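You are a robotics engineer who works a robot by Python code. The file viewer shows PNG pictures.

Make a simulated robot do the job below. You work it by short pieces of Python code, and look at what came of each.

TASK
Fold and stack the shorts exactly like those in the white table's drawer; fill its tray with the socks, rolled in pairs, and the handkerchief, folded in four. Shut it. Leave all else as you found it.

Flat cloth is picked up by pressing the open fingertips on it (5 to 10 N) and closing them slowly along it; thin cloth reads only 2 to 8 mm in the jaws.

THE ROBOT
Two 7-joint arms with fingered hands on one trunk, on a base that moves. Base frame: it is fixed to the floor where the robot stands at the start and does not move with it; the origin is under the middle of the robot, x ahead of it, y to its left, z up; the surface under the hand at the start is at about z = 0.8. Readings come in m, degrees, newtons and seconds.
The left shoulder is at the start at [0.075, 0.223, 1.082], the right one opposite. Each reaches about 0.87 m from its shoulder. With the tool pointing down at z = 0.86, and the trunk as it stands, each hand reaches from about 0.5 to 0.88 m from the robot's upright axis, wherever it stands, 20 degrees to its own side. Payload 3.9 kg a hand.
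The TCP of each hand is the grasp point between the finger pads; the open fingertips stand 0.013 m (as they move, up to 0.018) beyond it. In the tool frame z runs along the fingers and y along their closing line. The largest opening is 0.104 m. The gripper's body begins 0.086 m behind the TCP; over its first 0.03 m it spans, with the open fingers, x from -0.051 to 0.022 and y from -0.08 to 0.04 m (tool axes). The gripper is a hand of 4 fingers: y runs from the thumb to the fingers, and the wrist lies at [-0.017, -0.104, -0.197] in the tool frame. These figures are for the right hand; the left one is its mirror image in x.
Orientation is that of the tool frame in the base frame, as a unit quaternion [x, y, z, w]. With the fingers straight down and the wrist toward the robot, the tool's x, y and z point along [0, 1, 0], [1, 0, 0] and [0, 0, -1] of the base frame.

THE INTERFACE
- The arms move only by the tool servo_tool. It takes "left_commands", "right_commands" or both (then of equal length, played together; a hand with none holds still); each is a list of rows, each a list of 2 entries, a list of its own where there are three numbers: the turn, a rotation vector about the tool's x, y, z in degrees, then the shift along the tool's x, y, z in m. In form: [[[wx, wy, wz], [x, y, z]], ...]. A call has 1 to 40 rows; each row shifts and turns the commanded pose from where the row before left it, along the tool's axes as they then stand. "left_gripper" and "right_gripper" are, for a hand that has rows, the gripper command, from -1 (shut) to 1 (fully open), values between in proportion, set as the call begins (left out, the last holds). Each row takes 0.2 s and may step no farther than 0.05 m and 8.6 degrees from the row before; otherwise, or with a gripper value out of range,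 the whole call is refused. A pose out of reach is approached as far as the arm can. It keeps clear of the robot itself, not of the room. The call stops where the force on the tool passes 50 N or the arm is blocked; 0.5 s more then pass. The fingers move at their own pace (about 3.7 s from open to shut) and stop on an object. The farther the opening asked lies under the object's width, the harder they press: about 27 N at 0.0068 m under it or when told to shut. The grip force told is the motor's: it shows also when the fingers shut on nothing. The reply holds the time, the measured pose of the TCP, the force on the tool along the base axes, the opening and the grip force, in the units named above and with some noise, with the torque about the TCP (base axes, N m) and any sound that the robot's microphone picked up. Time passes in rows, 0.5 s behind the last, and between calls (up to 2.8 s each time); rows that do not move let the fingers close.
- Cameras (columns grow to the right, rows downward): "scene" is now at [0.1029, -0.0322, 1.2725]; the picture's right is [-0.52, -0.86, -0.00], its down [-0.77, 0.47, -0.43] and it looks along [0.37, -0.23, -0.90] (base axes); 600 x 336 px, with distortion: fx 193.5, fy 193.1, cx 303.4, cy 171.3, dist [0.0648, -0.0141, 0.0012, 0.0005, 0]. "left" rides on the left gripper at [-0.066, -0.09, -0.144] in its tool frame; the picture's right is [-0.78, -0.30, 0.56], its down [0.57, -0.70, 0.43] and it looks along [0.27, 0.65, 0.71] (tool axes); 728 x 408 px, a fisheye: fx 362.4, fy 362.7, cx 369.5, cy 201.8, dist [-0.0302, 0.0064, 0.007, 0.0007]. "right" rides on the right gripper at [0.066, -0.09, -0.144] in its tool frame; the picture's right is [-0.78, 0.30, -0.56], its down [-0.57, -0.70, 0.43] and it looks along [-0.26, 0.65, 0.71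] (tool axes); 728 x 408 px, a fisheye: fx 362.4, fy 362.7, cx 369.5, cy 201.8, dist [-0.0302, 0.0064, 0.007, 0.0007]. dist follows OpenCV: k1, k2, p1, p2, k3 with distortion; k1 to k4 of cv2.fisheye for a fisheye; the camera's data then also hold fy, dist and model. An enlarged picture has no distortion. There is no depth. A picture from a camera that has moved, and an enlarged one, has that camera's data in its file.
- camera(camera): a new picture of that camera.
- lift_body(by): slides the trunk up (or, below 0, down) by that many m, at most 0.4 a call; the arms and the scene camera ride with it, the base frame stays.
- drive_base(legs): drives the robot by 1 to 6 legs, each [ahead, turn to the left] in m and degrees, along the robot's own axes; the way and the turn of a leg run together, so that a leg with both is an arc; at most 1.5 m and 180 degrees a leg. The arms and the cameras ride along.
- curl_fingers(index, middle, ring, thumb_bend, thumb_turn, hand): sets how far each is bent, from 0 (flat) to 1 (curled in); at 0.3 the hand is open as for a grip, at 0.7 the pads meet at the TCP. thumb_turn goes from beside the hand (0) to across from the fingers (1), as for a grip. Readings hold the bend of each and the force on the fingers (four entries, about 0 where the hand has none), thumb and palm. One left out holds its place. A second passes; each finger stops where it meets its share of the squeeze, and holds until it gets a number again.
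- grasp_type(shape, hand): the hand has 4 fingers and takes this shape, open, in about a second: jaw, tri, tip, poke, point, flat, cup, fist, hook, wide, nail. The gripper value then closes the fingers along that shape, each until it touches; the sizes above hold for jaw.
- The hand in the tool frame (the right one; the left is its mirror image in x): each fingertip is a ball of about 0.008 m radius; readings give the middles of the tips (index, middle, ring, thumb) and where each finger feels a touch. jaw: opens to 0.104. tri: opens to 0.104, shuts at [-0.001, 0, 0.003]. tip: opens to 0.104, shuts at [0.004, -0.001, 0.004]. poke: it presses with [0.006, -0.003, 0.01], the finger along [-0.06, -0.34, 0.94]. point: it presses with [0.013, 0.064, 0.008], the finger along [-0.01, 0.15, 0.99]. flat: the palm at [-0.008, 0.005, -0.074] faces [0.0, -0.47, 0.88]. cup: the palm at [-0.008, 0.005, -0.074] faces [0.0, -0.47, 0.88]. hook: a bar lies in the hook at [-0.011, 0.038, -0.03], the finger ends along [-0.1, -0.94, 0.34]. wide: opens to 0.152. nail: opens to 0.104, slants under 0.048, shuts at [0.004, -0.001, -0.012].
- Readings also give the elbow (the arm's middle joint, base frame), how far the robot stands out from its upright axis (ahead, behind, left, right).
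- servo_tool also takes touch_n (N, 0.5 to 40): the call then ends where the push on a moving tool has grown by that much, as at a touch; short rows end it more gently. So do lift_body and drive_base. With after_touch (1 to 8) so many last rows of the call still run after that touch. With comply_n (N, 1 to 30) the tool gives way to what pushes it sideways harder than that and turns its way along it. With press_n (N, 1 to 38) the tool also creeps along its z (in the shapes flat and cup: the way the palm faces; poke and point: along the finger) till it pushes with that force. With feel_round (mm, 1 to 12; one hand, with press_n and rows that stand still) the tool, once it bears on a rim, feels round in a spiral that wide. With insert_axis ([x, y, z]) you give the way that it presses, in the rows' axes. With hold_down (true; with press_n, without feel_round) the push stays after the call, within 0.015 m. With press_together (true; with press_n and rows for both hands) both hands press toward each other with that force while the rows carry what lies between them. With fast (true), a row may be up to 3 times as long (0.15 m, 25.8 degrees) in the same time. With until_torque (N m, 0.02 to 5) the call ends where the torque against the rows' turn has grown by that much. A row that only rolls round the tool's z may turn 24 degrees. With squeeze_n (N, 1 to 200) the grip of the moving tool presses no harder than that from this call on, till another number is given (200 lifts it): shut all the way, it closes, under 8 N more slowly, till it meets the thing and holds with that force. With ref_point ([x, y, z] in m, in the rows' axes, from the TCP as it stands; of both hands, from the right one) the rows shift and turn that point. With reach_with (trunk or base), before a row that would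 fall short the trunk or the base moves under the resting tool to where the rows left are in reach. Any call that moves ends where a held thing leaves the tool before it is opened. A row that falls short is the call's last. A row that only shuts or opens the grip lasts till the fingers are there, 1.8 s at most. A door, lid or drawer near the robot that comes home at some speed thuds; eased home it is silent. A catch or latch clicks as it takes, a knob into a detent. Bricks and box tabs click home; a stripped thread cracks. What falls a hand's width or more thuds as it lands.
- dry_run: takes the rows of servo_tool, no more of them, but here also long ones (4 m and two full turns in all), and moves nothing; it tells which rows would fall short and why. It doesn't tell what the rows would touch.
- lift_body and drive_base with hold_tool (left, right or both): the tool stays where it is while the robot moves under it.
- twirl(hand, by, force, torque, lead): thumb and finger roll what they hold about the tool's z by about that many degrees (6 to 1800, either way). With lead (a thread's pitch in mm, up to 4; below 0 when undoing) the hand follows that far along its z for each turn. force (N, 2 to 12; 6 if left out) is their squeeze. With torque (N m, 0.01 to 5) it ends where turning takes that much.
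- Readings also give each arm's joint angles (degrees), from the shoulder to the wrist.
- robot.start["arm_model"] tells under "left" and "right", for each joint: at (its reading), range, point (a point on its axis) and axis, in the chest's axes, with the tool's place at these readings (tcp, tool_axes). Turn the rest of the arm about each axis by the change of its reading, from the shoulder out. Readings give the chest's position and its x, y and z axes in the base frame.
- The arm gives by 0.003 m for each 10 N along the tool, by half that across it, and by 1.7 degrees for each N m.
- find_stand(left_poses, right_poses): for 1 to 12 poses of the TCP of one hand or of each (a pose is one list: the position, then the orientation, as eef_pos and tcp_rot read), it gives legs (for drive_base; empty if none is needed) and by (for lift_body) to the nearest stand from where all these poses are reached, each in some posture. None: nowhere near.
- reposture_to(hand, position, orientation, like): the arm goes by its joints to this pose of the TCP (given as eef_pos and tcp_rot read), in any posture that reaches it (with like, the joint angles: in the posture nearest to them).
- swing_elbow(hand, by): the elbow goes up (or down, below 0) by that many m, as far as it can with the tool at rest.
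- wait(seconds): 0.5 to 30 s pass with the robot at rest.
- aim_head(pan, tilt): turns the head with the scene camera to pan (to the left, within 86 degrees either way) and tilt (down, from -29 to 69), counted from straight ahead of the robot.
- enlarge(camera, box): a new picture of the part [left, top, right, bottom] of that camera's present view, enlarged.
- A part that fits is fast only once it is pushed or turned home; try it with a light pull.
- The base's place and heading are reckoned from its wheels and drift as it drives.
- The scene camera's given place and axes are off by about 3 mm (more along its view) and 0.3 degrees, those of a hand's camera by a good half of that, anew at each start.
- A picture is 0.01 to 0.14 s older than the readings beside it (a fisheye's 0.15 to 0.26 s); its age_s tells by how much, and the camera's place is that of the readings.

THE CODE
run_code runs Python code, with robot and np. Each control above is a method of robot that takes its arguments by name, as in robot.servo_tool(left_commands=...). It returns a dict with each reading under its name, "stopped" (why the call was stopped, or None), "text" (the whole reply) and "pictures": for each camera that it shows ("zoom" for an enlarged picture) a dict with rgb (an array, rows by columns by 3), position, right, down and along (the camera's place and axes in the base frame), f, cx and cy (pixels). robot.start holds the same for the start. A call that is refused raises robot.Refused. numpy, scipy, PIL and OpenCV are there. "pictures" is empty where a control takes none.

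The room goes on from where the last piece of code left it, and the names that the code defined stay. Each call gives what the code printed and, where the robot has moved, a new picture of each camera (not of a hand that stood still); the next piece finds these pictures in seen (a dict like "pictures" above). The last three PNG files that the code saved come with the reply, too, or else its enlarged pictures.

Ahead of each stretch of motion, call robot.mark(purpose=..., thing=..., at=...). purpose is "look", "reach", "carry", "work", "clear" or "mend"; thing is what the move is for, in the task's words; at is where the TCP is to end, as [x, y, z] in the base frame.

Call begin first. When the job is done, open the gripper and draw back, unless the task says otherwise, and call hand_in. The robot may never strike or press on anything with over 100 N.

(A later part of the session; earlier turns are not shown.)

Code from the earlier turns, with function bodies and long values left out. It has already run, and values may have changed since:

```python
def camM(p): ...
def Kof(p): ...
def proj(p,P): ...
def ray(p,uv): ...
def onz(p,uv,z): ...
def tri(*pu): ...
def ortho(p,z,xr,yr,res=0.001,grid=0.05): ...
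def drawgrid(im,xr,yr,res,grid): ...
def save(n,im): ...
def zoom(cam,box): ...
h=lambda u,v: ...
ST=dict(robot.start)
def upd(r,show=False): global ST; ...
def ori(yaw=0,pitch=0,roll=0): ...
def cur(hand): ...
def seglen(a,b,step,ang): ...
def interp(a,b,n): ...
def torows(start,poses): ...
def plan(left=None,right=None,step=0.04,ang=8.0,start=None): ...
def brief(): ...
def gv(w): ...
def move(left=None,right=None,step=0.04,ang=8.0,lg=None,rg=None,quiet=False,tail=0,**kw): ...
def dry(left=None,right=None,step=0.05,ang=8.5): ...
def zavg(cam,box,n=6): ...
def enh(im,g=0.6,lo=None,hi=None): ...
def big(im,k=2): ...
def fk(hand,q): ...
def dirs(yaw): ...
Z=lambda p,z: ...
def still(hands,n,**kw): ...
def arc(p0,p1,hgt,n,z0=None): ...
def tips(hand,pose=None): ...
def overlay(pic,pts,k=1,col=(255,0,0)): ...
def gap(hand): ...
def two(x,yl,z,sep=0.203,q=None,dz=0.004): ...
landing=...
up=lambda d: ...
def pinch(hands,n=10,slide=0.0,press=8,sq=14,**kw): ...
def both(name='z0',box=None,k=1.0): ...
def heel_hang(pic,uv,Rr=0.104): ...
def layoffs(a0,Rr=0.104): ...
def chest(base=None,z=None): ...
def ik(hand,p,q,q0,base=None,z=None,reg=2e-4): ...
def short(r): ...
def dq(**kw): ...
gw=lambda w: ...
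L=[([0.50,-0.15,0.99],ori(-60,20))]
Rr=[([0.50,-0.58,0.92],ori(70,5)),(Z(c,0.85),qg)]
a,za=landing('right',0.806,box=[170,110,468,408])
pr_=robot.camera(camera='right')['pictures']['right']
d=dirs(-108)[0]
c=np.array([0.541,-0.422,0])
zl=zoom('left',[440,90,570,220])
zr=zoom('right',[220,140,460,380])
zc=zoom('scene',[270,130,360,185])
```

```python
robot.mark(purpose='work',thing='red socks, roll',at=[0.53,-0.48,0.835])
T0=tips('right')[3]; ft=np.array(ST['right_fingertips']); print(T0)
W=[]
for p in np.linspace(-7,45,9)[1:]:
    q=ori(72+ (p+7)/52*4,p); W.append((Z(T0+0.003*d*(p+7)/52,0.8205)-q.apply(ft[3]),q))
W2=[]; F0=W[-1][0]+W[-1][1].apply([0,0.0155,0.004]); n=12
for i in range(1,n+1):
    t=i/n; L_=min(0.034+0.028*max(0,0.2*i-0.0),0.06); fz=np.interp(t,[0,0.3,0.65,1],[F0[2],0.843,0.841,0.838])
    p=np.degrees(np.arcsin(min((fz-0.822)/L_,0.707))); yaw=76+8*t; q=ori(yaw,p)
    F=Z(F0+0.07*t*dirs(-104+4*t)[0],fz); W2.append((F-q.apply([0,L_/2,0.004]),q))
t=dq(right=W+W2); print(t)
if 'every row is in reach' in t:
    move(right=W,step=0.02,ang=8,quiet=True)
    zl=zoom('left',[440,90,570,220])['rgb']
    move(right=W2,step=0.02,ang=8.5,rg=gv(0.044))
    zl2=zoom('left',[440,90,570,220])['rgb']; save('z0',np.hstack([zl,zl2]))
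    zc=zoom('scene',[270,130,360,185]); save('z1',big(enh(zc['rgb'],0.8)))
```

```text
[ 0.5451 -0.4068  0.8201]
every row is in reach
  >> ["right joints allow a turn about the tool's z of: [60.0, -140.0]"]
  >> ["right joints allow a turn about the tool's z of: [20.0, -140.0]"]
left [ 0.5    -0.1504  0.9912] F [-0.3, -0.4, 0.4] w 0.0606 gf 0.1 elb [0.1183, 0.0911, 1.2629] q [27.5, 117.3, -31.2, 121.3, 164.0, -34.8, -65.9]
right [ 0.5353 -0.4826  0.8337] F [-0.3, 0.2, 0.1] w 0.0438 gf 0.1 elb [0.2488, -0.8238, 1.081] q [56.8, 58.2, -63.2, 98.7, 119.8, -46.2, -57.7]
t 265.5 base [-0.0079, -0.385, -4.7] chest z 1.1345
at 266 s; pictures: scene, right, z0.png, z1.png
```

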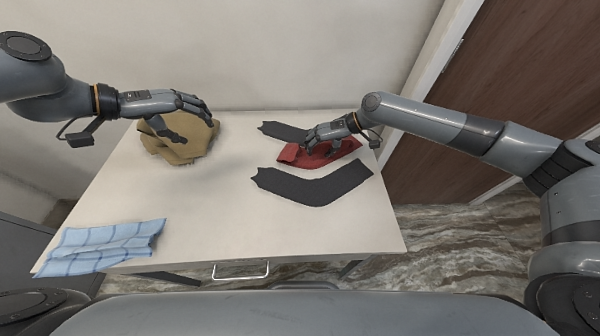

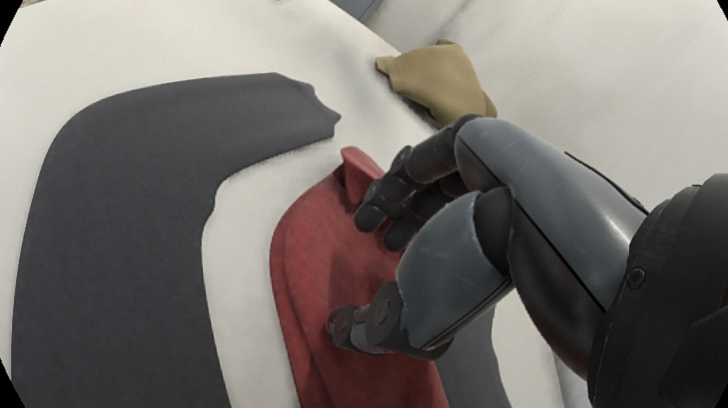

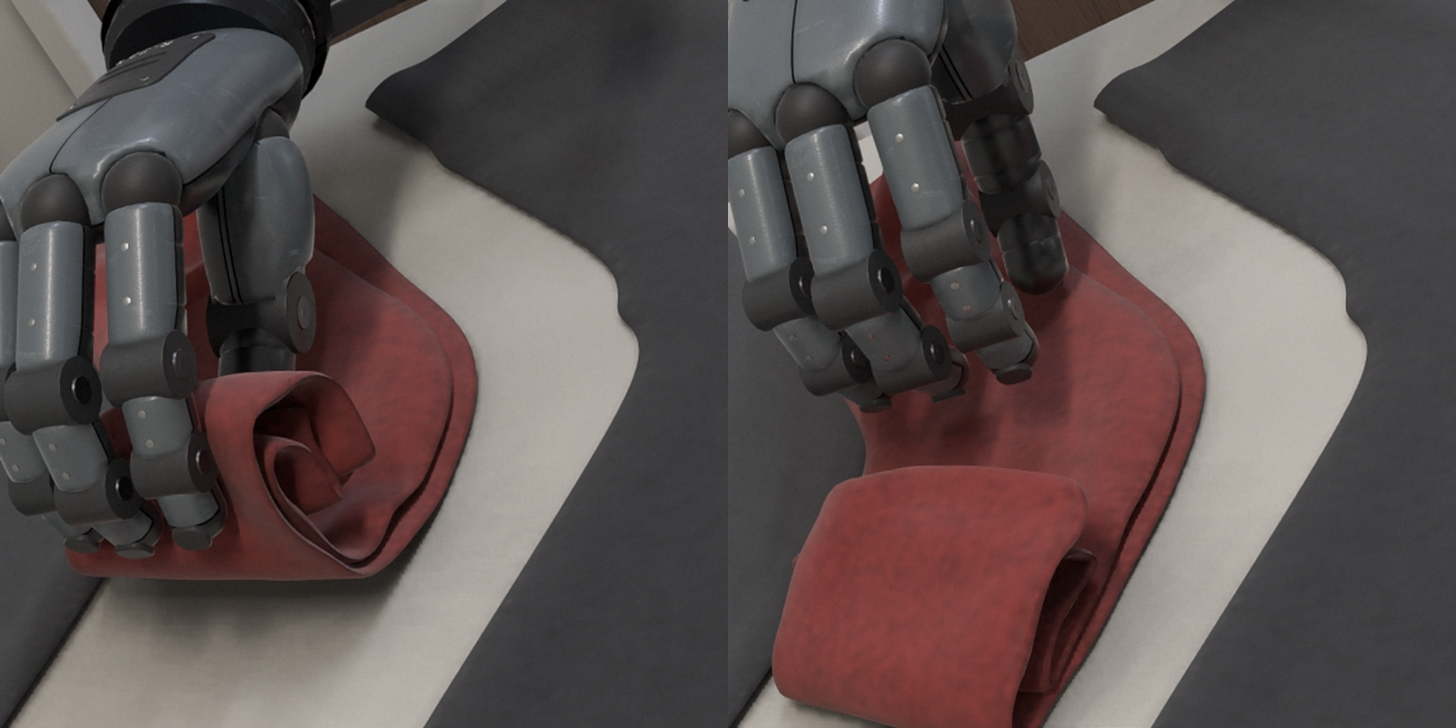

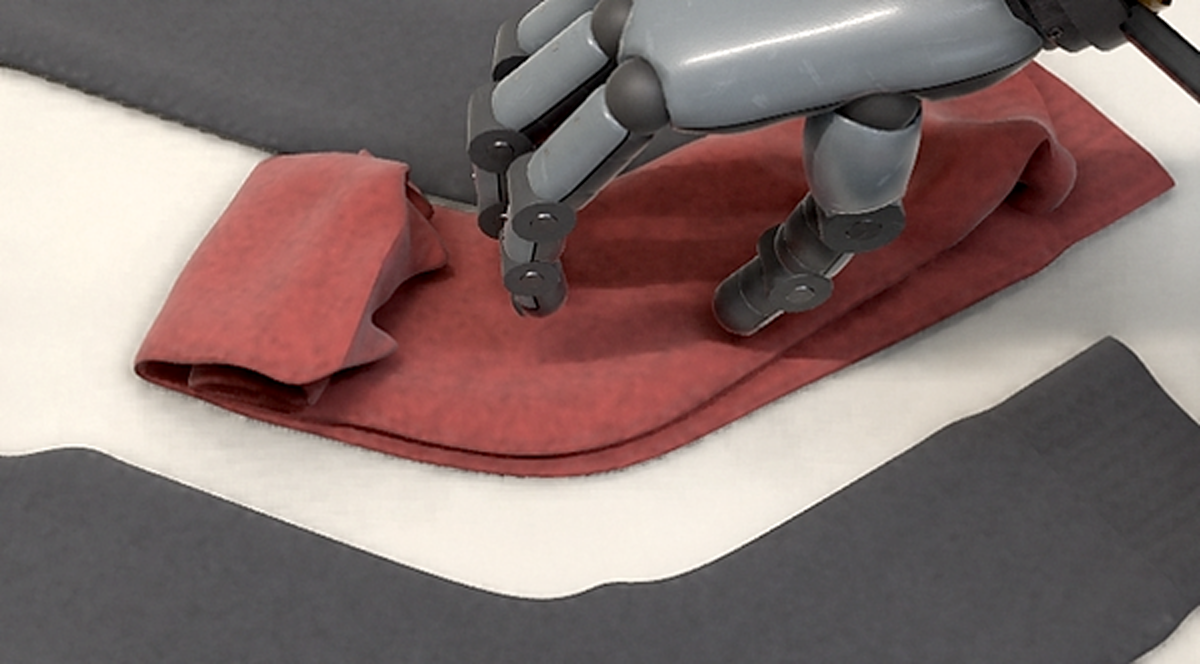

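```python
robot.mark(purpose='reach',thing='red socks, roll',at=[0.56,-0.37,0.82])
move(right=[([0.54,-0.46,0.865],ori(80,8)),([0.562,-0.365,0.86],ori(70,-20))],step=0.03,rg=gv(0.04))
pr_=robot.camera(camera='right')['pictures']['right']
save('o',ortho(pr_,0.812,(0.44,0.66),(-0.56,-0.30),0.0003,0.02))
zl=zoom('left',[440,110,570,240]); zr=zoom('right',[200,140,460,400]); save('z0',np.hstack([zl['rgb'],zr['rgb']]))
```

```text
>> ["right joints allow a turn about the tool's z of: [110.0, -50.0]"]
left [ 0.5    -0.1507  0.9915] F [-0.2, -0.5, -0.1] w 0.0606 gf 0.0 elb [0.1179, 0.092, 1.2629] q [27.5, 117.2, -31.3, 121.3, 164.0, -34.7, -66.0]
right [ 0.5615 -0.3652  0.8593] F [-0.3, 0.0, -0.2] w 0.0391 gf 0.0 elb [0.349, -0.667, 1.149] q [86.5, 29.4, -84.2, 83.7, 93.2, -61.8, -4.7]
t 267.9 base [-0.0079, -0.385, -4.7] chest z 1.1352
at 268 s; pictures: scene, right, o.png, z0.png
```

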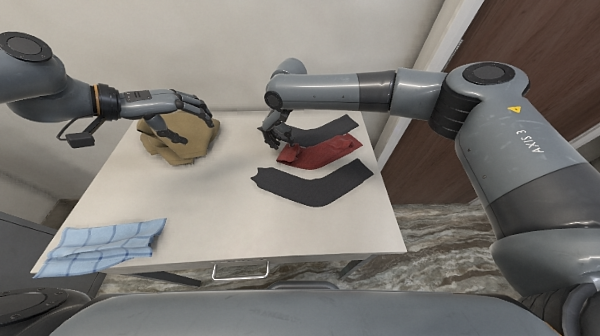

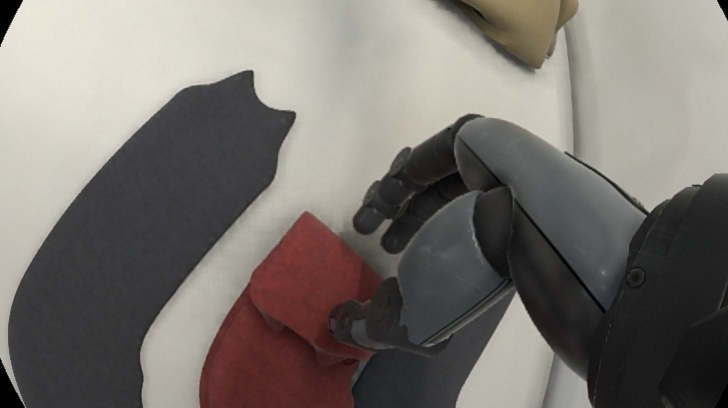

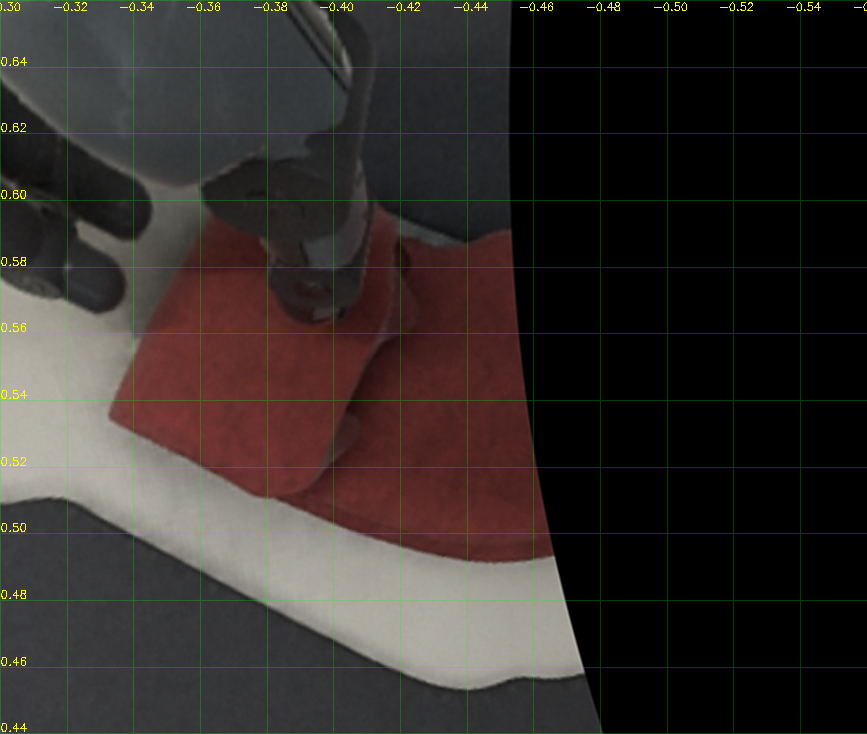

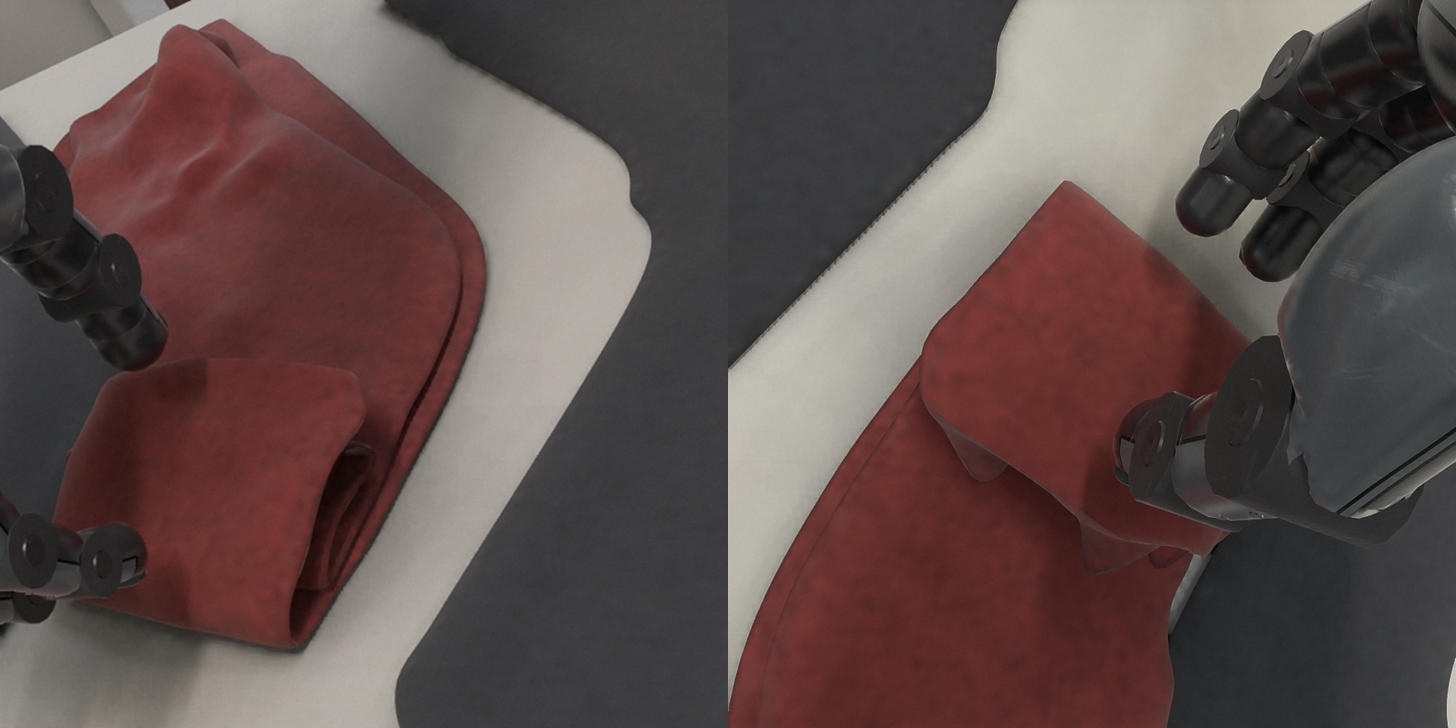

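```python
def pose_from_tip(P,q,tip): return (np.array(P)-q.apply(tip),q)
def flip_right(U,dyaw,yaw1,adv,w=0.04,p0=-30,zf=0.8108,hgt=0.028,zT=0.821,sq=6,p1=52,dend=None,look=True):
    d=dirs(dyaw)[0]; yaw0=dyaw+180; q=ori(yaw0,p0); L_=w+0.016
    side=q.apply([1,0,0])*0.006
    F=Z(U-0.011*d+side,zf); P,_=pose_from_tip(F,q,[0,L_/2,0.004])
    a=np.radians(-p0); sh=(L_-0.026)/2
    P2=P+sh*np.cos(a)*d-up(sh*np.sin(a))
    W0=[(P+up(0.025),q),(P,q)]
    t=dq(right=W0+[(P2,q),(Z(P2+adv*d,0.83),ori(yaw1,p1))]); print(t)
    if 'every row is in reach' not in t: return
    move(right=W0,step=[0.025,0.012],rg=gv(w),quiet=True)
    n=int(np.ceil(sh/0.0028))
    move(right=[(P2,q)],step=sh/n*1.001,rg=-1,squeeze_n=sq,tail=1); print(ST['right_fingertips'],ST['right_gripper_width'])
    ims=[zoom('left',[440,90,570,220])['rgb']]
    ft=np.array(ST['right_fingertips']); T0=tips('right')[3]; W=[]; n=12; de=dirs(dend if dend is not None else dyaw)[0]
    for i in range(1,n+1):
        t=i/n; q=ori(yaw0+(yaw1-yaw0)*t,p0+(p1-p0)*min(1,t*1.15)); s=(1-np.cos(np.pi*t))/2
        W.append(pose_from_tip(Z(T0+adv*s*de,T0[2]+(zT-T0[2])*s+hgt*np.sin(np.pi*t)),q,ft[3]))
    move(right=W,step=0.03,ang=8.5)
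    ims.append(zoom('left',[440,90,570,220])['rgb']); save('z0',np.hstack(ims))
    zc=zoom('scene',[270,130,360,185]); save('z1',big(enh(zc['rgb'],0.8)))
robot.mark(purpose='work',thing='red socks, roll',at=[0.545,-0.44,0.83])
flip_right(np.array([0.574,-0.350,0]),-113,80,0.064,dend=-106)
```

```text
every row is in reach
  >> ["right joints allow a turn about the tool's z of: [80.0, -30.0]"]
  >> ["right joints allow a turn about the tool's z of: [90.0, -40.0]"]
left [ 0.5    -0.1503  0.9913] F [-0.3, -0.4, 0.2] w 0.0606 gf 0.0 elb [0.1181, 0.0909, 1.2631] q [27.6, 117.3, -31.2, 121.3, 164.1, -34.9, -65.9]
right [ 0.5592 -0.3711  0.8209] F [0.0, 0.1, 0.0] w 0.0 gf 6.6 elb [0.354, -0.6271, 1.1371] q [87.3, 21.2, -89.1, 74.1, 93.7, -66.8, -2.7]
t 272.1 base [-0.0079, -0.385, -4.7] chest z 1.1337
[[0.0071, 0.004, 0.0037], [-0.0105, 0.0043, 0.0051], [-0.0287, 0.0003, 0.0014], [-0.0006, -0.0116, 0.0032]] 0.0
  >> ["right joints allow a turn about the tool's z of: [80.0, -120.0]"]
left [ 0.4999 -0.1504  0.9914] F [-0.5, -0.2, 0.2] w 0.0606 gf 0.1 elb [0.1181, 0.0909, 1.2631] q [27.5, 117.3, -31.2, 121.3, 164.0, -34.8, -65.9]
right [ 0.5376 -0.4387  0.8323] F [-0.5, 0.0, 1.3] w 0.0 gf 6.0 elb [0.2, -0.785, 0.955] q [30.6, 40.6, -35.3, 84.7, 139.2, -53.9, -89.7]
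t 275.0 base [-0.0079, -0.385, -4.7] chest z 1.1346
at 275 s; pictures: scene, right, z0.png, z1.png
```

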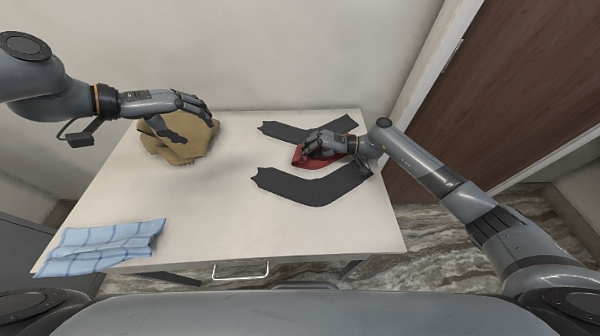

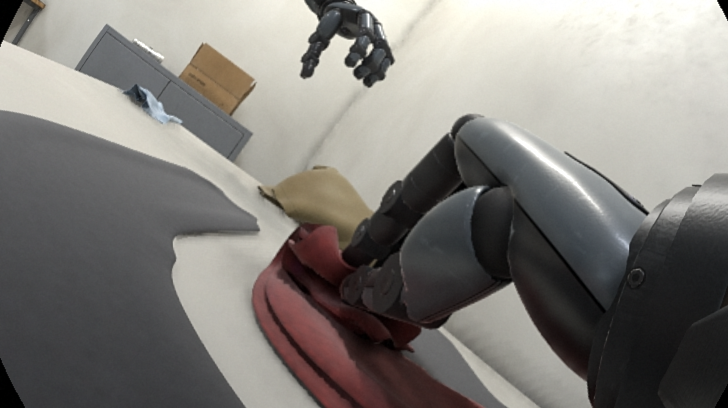

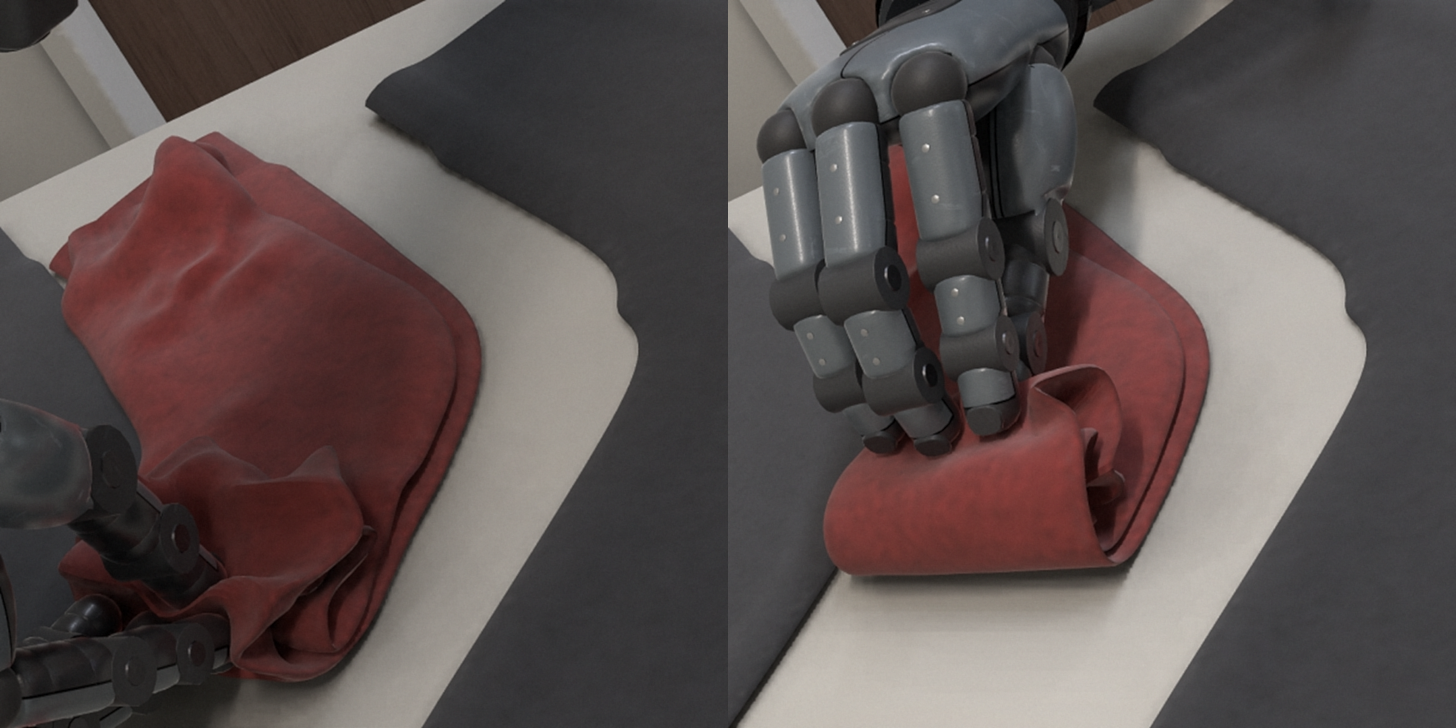

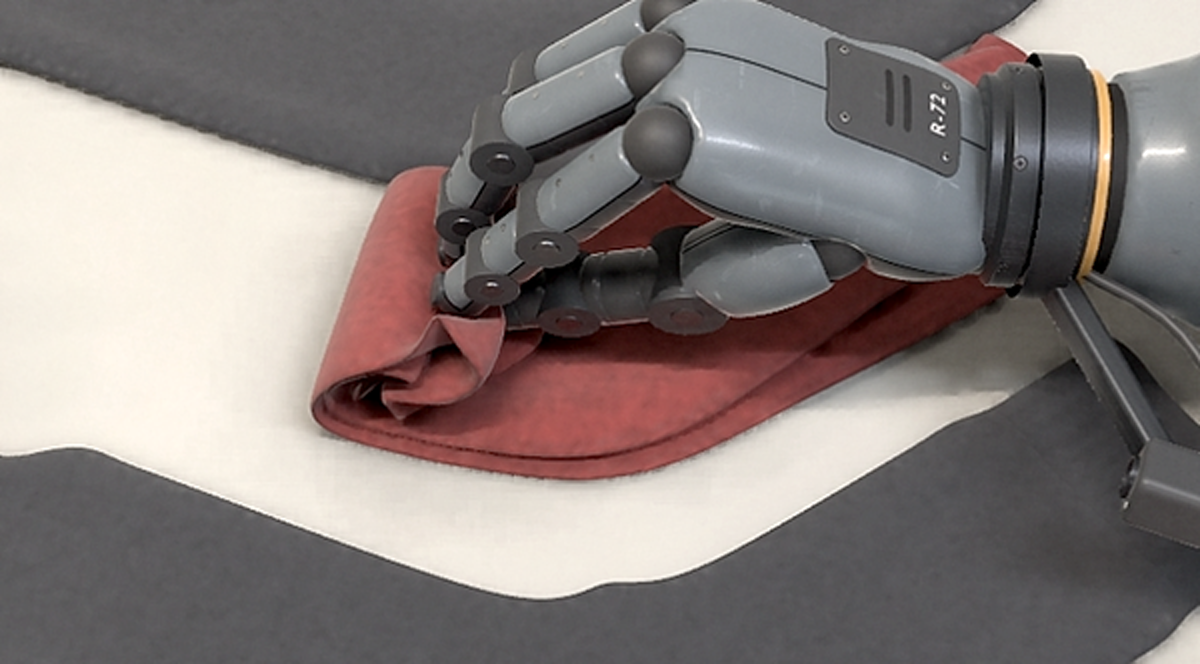

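```python
print(brief())
r=robot.camera(camera='scene'); ps=r['pictures']['scene']; save('s.png',big(ps['rgb']) if False else ps['rgb'])
zz=zoom('scene',[250,120,370,190]); save('z1.png',zz['rgb'])
zl=zoom('left',[400,60,620,260]); save('z2.png',zl['rgb'])
```

```text
left [ 0.4999 -0.1504  0.9914] F [-0.5, -0.2, 0.2] w 0.0606 gf 0.1 elb [0.1181, 0.0909, 1.2631] q [27.5, 117.3, -31.2, 121.3, 164.0, -34.8, -65.9]
right [ 0.5376 -0.4387  0.8323] F [-0.5, 0.0, 1.3] w 0.0 gf 6.0 elb [0.2, -0.785, 0.955] q [30.6, 40.6, -35.3, 84.7, 139.2, -53.9, -89.7]
t 275.0 base [-0.0079, -0.385, -4.7] chest z 1.1346
None
at 275 s; pictures: s.png.png, z1.png.png, z2.png.png
```

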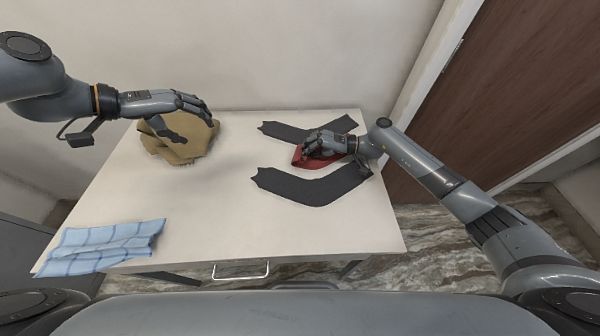

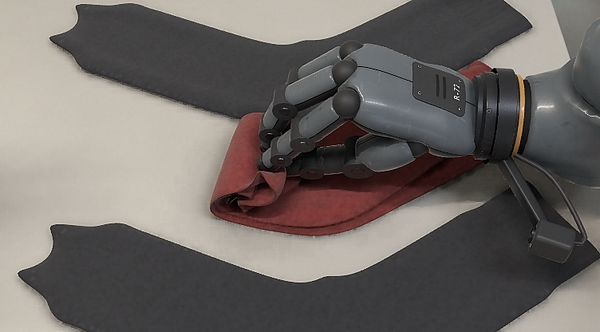

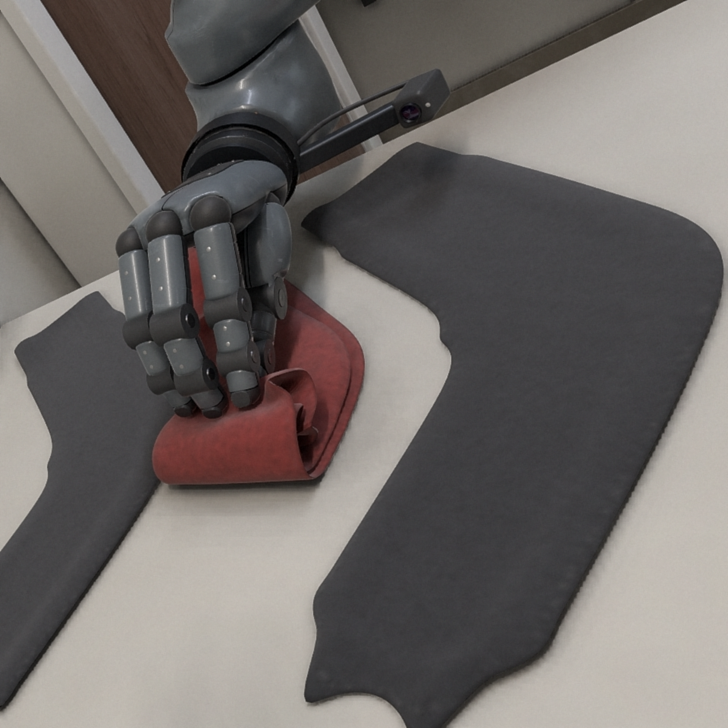

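```python
print(tips('right'))
def release_roll(hand='right',w=0.024,out=0.035,rise=0.05,dyaw=None,nxt=None):
    p,q=cur(hand); ty=q.apply([0,1,0]); 
    d=-q.apply([0,0,1]); d[2]=0; d/=np.linalg.norm(d)
    if dyaw is not None: d=dirs(dyaw)[0]
    g=gap(hand); sh=(w+0.016-g)/2 if g>0.01 else w/2
    p1=p+ty*sh*0.9
    n=max(2,int(np.ceil(sh/0.0028)))
    kw={hand:[(p1,q)],('rg' if hand=='right' else 'lg'):gv(w)}
    move(step=sh*0.9/n*1.001,tail=1,quiet=True,**kw); print(tips(hand))
    W=[(p1+out*d+up(0.006),q),(p1+(out+0.01)*d+up(rise),q)]
    move(step=[0.012,0.025],**{hand:W})
print(gap('right'))
p,q=cur('right')
robot.mark(purpose='clear',thing='red socks',at=[0.535,-0.475,0.89])
release_roll()
zz=zoom('scene',[270,130,360,185]); save('z1',big(enh(zz['rgb'],0.8)))
zl=zoom('left',[440,90,570,220]); save('z2',zl['rgb'])
```

```text
[[ 0.5323 -0.4316  0.8326]
 [ 0.5491 -0.4339  0.8325]
 [ 0.5661 -0.4424  0.8317]
 [ 0.5373 -0.4416  0.8201]]
[0.0168 0.0188]
Traceback (most recent call last):
  File "code97", line 16, in <module>
    release_roll()
    ~~~~~~~~~~~~^^
  File "code97", line 6, in release_roll
    g=gap(hand); sh=(w+0.016-g)/2 if g>0.01 else w/2
                                     ^^^^^^
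ValueError: The truth value of an array with more than one element is ambiguous. Use a.any() or a.all()
at 275 s; pictures: none, as the robot has not moved
```

```python
def release_roll(hand='right',w=0.024,out=0.035,rise=0.05,dyaw=None):
    p,q=cur(hand); ty=q.apply([0,1,0]); 
    d=-q.apply([0,0,1]); d[2]=0; d/=np.linalg.norm(d)
    if dyaw is not None: d=dirs(dyaw)[0]
    g=float(np.mean(gap(hand))); sh=max(0.003,(w+0.016-g)/2)
    p1=p+ty*sh*0.9
    n=max(2,int(np.ceil(sh/0.0028)))
    kw={hand:[(p1,q)],('rg' if hand=='right' else 'lg'):gv(w)}
    move(step=sh*0.9/n*1.001,tail=1,quiet=True,**kw); print(tips(hand))
    W=[(p1+out*d+up(0.006),q),(p1+(out+0.01)*d+up(rise),q)]
    move(step=[0.012,0.025],**{hand:W})
release_roll()
zz=zoom('scene',[270,130,360,185]); save('z1',big(enh(zz['rgb'],0.8)))
zl=zoom('left',[440,90,570,220]); save('z2',zl['rgb'])
```

```text
>> ["right joints allow a turn about the tool's z of: [80.0, -120.0]"]
[[ 0.533  -0.4151  0.8533]
 [ 0.5528 -0.4189  0.8532]
 [ 0.5722 -0.4251  0.8547]
 [ 0.5375 -0.4426  0.8214]]
  >> ["right joints allow a turn about the tool's z of: [90.0, -130.0]"]
left [ 0.5    -0.1505  0.9913] F [-0.2, -0.2, 0.3] w 0.0606 gf 0.1 elb [0.1181, 0.0909, 1.2631] q [27.5, 117.2, -31.2, 121.3, 164.0, -34.8, -65.9]
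right [ 0.5307 -0.4776  0.8902] F [-0.2, -0.2, 0.0] w 0.0252 gf 0.0 elb [0.1811, -0.815, 0.9729] q [28.1, 47.7, -28.5, 93.4, 139.2, -55.3, -81.8]
t 278.1 base [-0.0079, -0.385, -4.7] chest z 1.1346
at 278 s; pictures: scene, right, z1.png, z2.png
```

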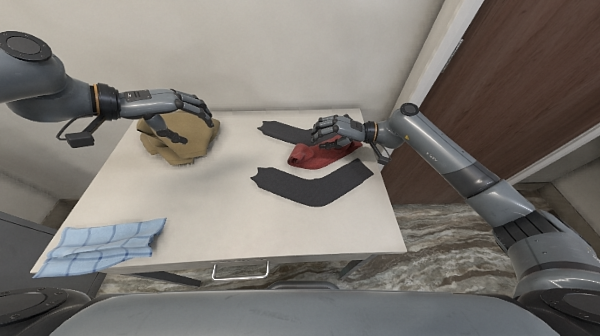

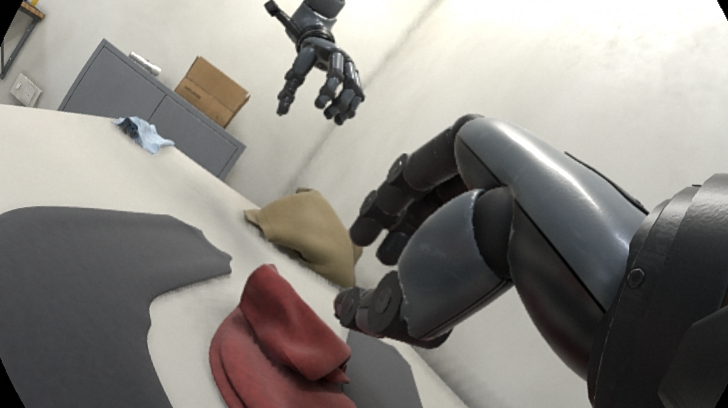

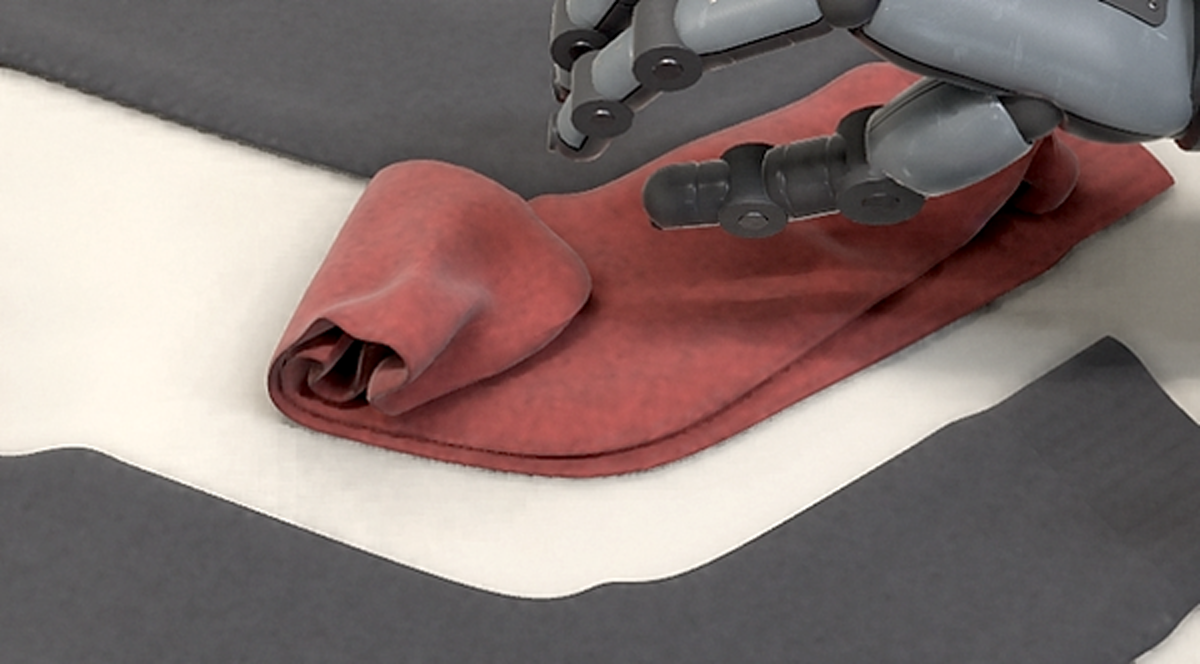

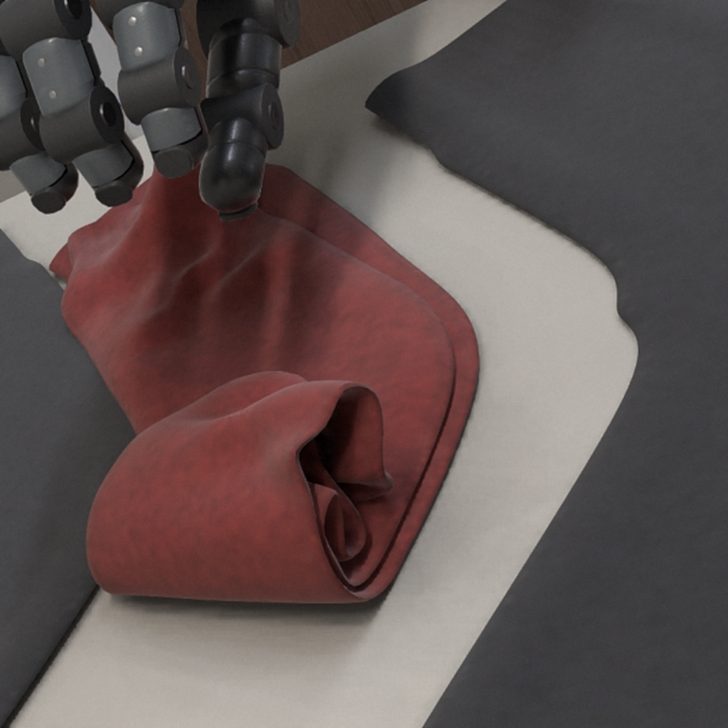

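```python
zz=zoom('scene',[270,120,380,185]); zl=zoom('left',[440,90,570,220])
xr=(0.44,0.70); yr=(-0.68,-0.34)
a=ortho(zz,0.80,xr,yr,0.0005,0.02); b=ortho(zl,0.80,xr,yr,0.0005,0.02)
save('z1',np.vstack([a,b]))
zs=zoom('scene',[270,130,360,185])
print(zs['rgb'].shape)
for nm,uv,z in [('rear near',(270,385),0.806),('rear far',(375,185),0.825),('front near',(390,412),0.808),('front mid',(590,290),0.812),('heel',(560,472),0.8),('cuff near',(1172,182),0.8),('inner',(535,197),0.8),('cuff far',(870,65),0.8)]:
    print(nm,np.round(onz(zs,h(*uv),z),3))
for nm,uv,z in [('rear near',(378,598),0.802),('rear far',(100,590),0.802),('front near',(392,488),0.81),('heel',(478,350),0.80)]:
    print(nm,np.round(onz(zl,uv,z),3))
```

```text
(332, 600, 3)
rear near [[ 0.527 -0.373  0.806]]
rear far [[ 0.584 -0.407  0.825]]
front near [[ 0.513 -0.406  0.808]]
front mid [[ 0.55  -0.467  0.812]]
heel [[ 0.494 -0.453  0.8  ]]
cuff near [[ 0.588 -0.654  0.8  ]]
inner [[ 0.598 -0.456  0.8  ]]
cuff far [[ 0.646 -0.57   0.8  ]]
rear near [[ 0.518 -0.374  0.802]]
rear far [[ 0.603 -0.406  0.802]]
front near [[ 0.512 -0.404  0.81 ]]
heel [[ 0.495 -0.463  0.8  ]]
at 278 s; pictures: z1.png
```

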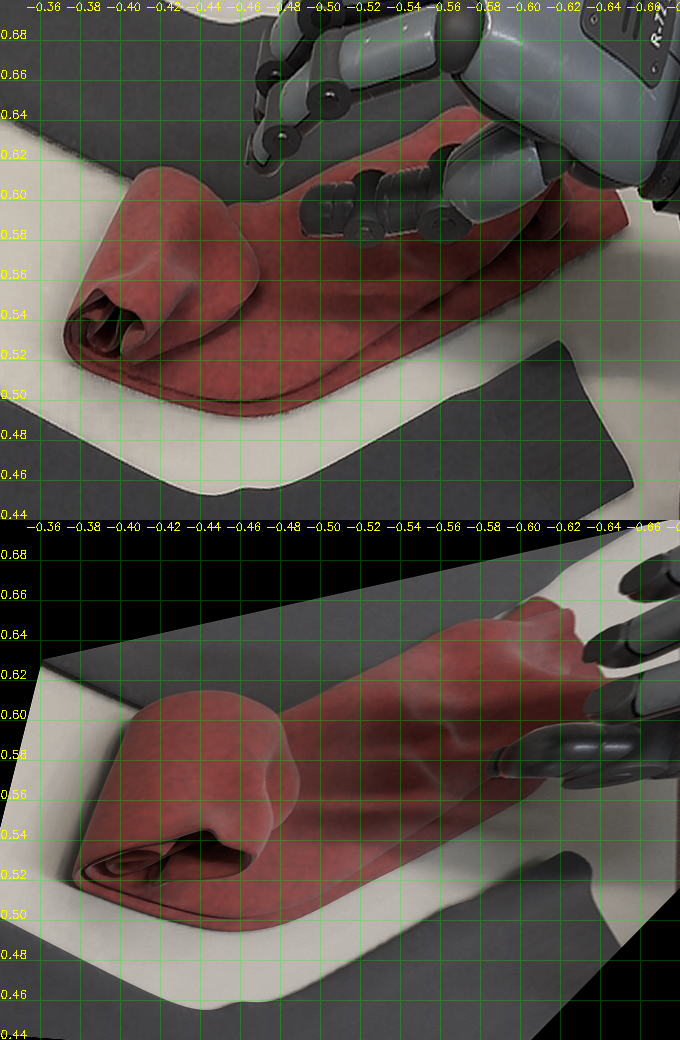

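```python
print([ (j['range']) for j in robot.start['arm_model']['right']['joints']] if 'joints' in robot.start['arm_model']['right'] else robot.start['arm_model']['right'])
U=np.array([0.559,-0.389,0.8]); q=ori(69,-30)
for y1,p1 in [(95,52),(105,52),(112,52),(112,40),(117,45)]:
    t=dq(right=[(np.array([0.556,-0.40,0.85]),q),(np.array([0.556,-0.40,0.82]),q),(np.array([0.555,-0.445,0.855]),ori((69+y1)/2,12)),(np.array([0.555,-0.485,0.832]),ori(y1,p1))])
    print(y1,p1,t[:420]); print()
```

```text
{'at': [-37.58, 40.45, 45.73, 135.0, 65.53, -77.34, -3.66], 'range': [[-66.0, 170.0], [-23.0, 147.0], [-147.0, 147.0], [2.0, 144.0], [-164.0, 164.0], [-115.0, 115.0], [-172.0, 172.0]], 'point': [[0.0699, -0.1534, 0.0001], [0.0574, -0.2216, 0.0042], [0.0088, -0.273, -0.046], [-0.083, -0.4134, -0.1631], [0.0196, -0.4478, -0.1305], [0.2267, -0.5249, -0.0374], [0.2598, -0.5254, -0.0813]], 'axis': [[0.0, -0.9553, 0.2957], [-0.7925, 0.1803, 0.5826], [-0.5603, -0.5925, -0.5788], [-0.3994, -0.4189, 0.8155], [0.9093, -0.0677, 0.4106], [-0.0591, -0.9977, -0.0335], [0.6012, -0.0088, -0.7991]], 'slides': [False, False, False, False, False, False, False], 'tcp': [0.3312, -0.5099, -0.2341], 'tool_axes': [[0.0082, 1.0, -0.0048], [1.0, -0.0082, -0.0008], [-0.0008, -0.0048, -1.0]]}
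95 52 every row is in reach

105 52 every row is in reach

112 52 right hand would fall short: row 16 (row 16: the arm is stretched; short by 0.004 m and 4.0 degrees; the last pose is in reach with the trunk moved by -0.05 m; with reach_with the robot looks for a place from which the rows are in

112 40 every row is in reach

117 45 right hand would fall short: row 17 (row 17: the arm is stretched; short by 0.005 m and 4.0 degrees; the last pose is in reach with the trunk moved by -0.05 m; with reach_with the robot looks for a place from which the rows are in
at 278 s; pictures: scene
```

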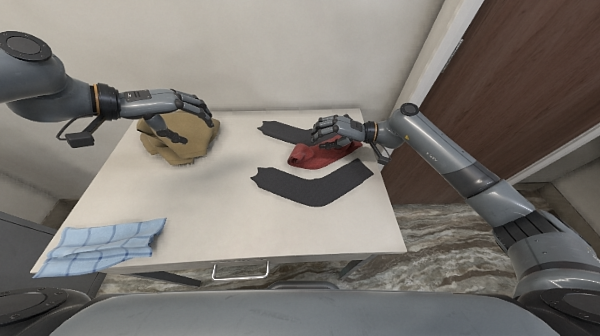

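```python
def flip_right(U,dyaw,yaw1,adv,w=0.04,p0=-30,zf=0.8108,hgt=0.028,zT=0.821,sq=6,p1=52,dend=None,lbox=[440,90,570,220],sbox=[270,125,380,190],back=0.011):
    d=dirs(dyaw)[0]; yaw0=dyaw+180; q=ori(yaw0,p0); L_=w+0.016
    side=q.apply([1,0,0])*0.006
    F=Z(U-back*d+side,zf); P,_=pose_from_tip(F,q,[0,L_/2,0.004])
    a=np.radians(-p0); sh=(L_-0.026)/2
    P2=P+sh*np.cos(a)*d-up(sh*np.sin(a))
    W0=[(P+up(0.045)-0.004*d,ori(yaw0,p0+10)),(P+up(0.015)-0.003*d,q),(P,q)]
    de=dirs(dend if dend is not None else dyaw)[0]
    t=dq(right=W0+[(P2,q),(Z(P2+adv*de,0.83),ori(yaw1,p1))]); print(t)
    if 'every row is in reach' not in t: return False
    robot.mark(purpose='reach',thing='socks',at=[float(x) for x in P])
    move(right=W0,step=[0.03,0.018,0.01],rg=gv(w),quiet=True)
    n=int(np.ceil(sh/0.0028))
    robot.mark(purpose='work',thing='socks',at=[float(x) for x in Z(P2+adv*de,0.83)])
    move(right=[(P2,q)],step=sh/n*1.001,rg=-1,squeeze_n=sq,tail=1); print(ST['right_fingertips'],ST['right_gripper_width'])
    ims=[zoom('left',lbox)['rgb']]
    ft=np.array(ST['right_fingertips']); T0=tips('right')[3]; W=[]; n=12
    for i in range(1,n+1):
        t=i/n; q=ori(yaw0+(yaw1-yaw0)*t,p0+(p1-p0)*min(1,t*1.15)); s=(1-np.cos(np.pi*t))/2
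        W.append(pose_from_tip(Z(T0+adv*s*de,T0[2]+(zT-T0[2])*s+hgt*np.sin(np.pi*t)),q,ft[3]))
    move(right=W,step=0.03,ang=8.5)
    ims.append(zoom('left',lbox)['rgb']); save('z0',np.hstack(ims))
    zc=zoom('scene',sbox); save('z1',big(enh(zc['rgb'],0.8)))
    return True
flip_right(np.array([0.557,-0.389,0.8]),-110,105,0.072,w=0.044,dend=-92)
print(tips('right'),gap('right'))
```

```text
every row is in reach
  >> ["right joints allow a turn about the tool's z of: [120.0, -50.0]"]
  >> ["right joints allow a turn about the tool's z of: [140.0, -50.0]"]
left [ 0.4999 -0.1503  0.9913] F [-0.3, -0.3, 0.2] w 0.0606 gf 0.0 elb [0.1179, 0.092, 1.263] q [27.5, 117.2, -31.2, 121.3, 164.0, -34.7, -66.0]
right [ 0.5422 -0.4125  0.8206] F [-0.3, 0.3, 0.2] w 0.0 gf 3.0 elb [0.344, -0.6809, 1.1199] q [80.3, 30.3, -83.2, 85.7, 86.1, -70.2, -3.3]
t 283.5 base [-0.0079, -0.385, -4.7] chest z 1.1353
[[0.0068, 0.0074, 0.0051], [-0.0116, 0.0046, 0.005], [-0.0288, 0.001, 0.002], [-0.0012, -0.0165, 0.0039]] 0.0
  >> ["right joints allow a turn about the tool's z of: [270.0, -20.0]"]
left [ 0.4999 -0.1502  0.9912] F [-0.4, -0.2, -0.2] w 0.0606 gf 0.1 elb [0.1179, 0.0912, 1.2628] q [27.5, 117.3, -31.2, 121.3, 164.0, -34.8, -65.9]
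right [ 0.5319 -0.4937  0.837 ] F [-0.4, -0.3, 1.2] w 0.0 gf 6.0 elb [0.274, -0.7359, 0.99] q [47.2, 32.0, -35.3, 51.3, 139.6, -94.4, -95.9]
t 286.6 base [-0.0079, -0.385, -4.6] chest z 1.1345
[[ 0.5231 -0.4872  0.8397]
 [ 0.5405 -0.4835  0.8374]
 [ 0.5592 -0.4842  0.8365]
 [ 0.5335 -0.4991  0.8228]] [0.0231 0.0224]
at 287 s; pictures: scene, right, z0.png, z1.png
```

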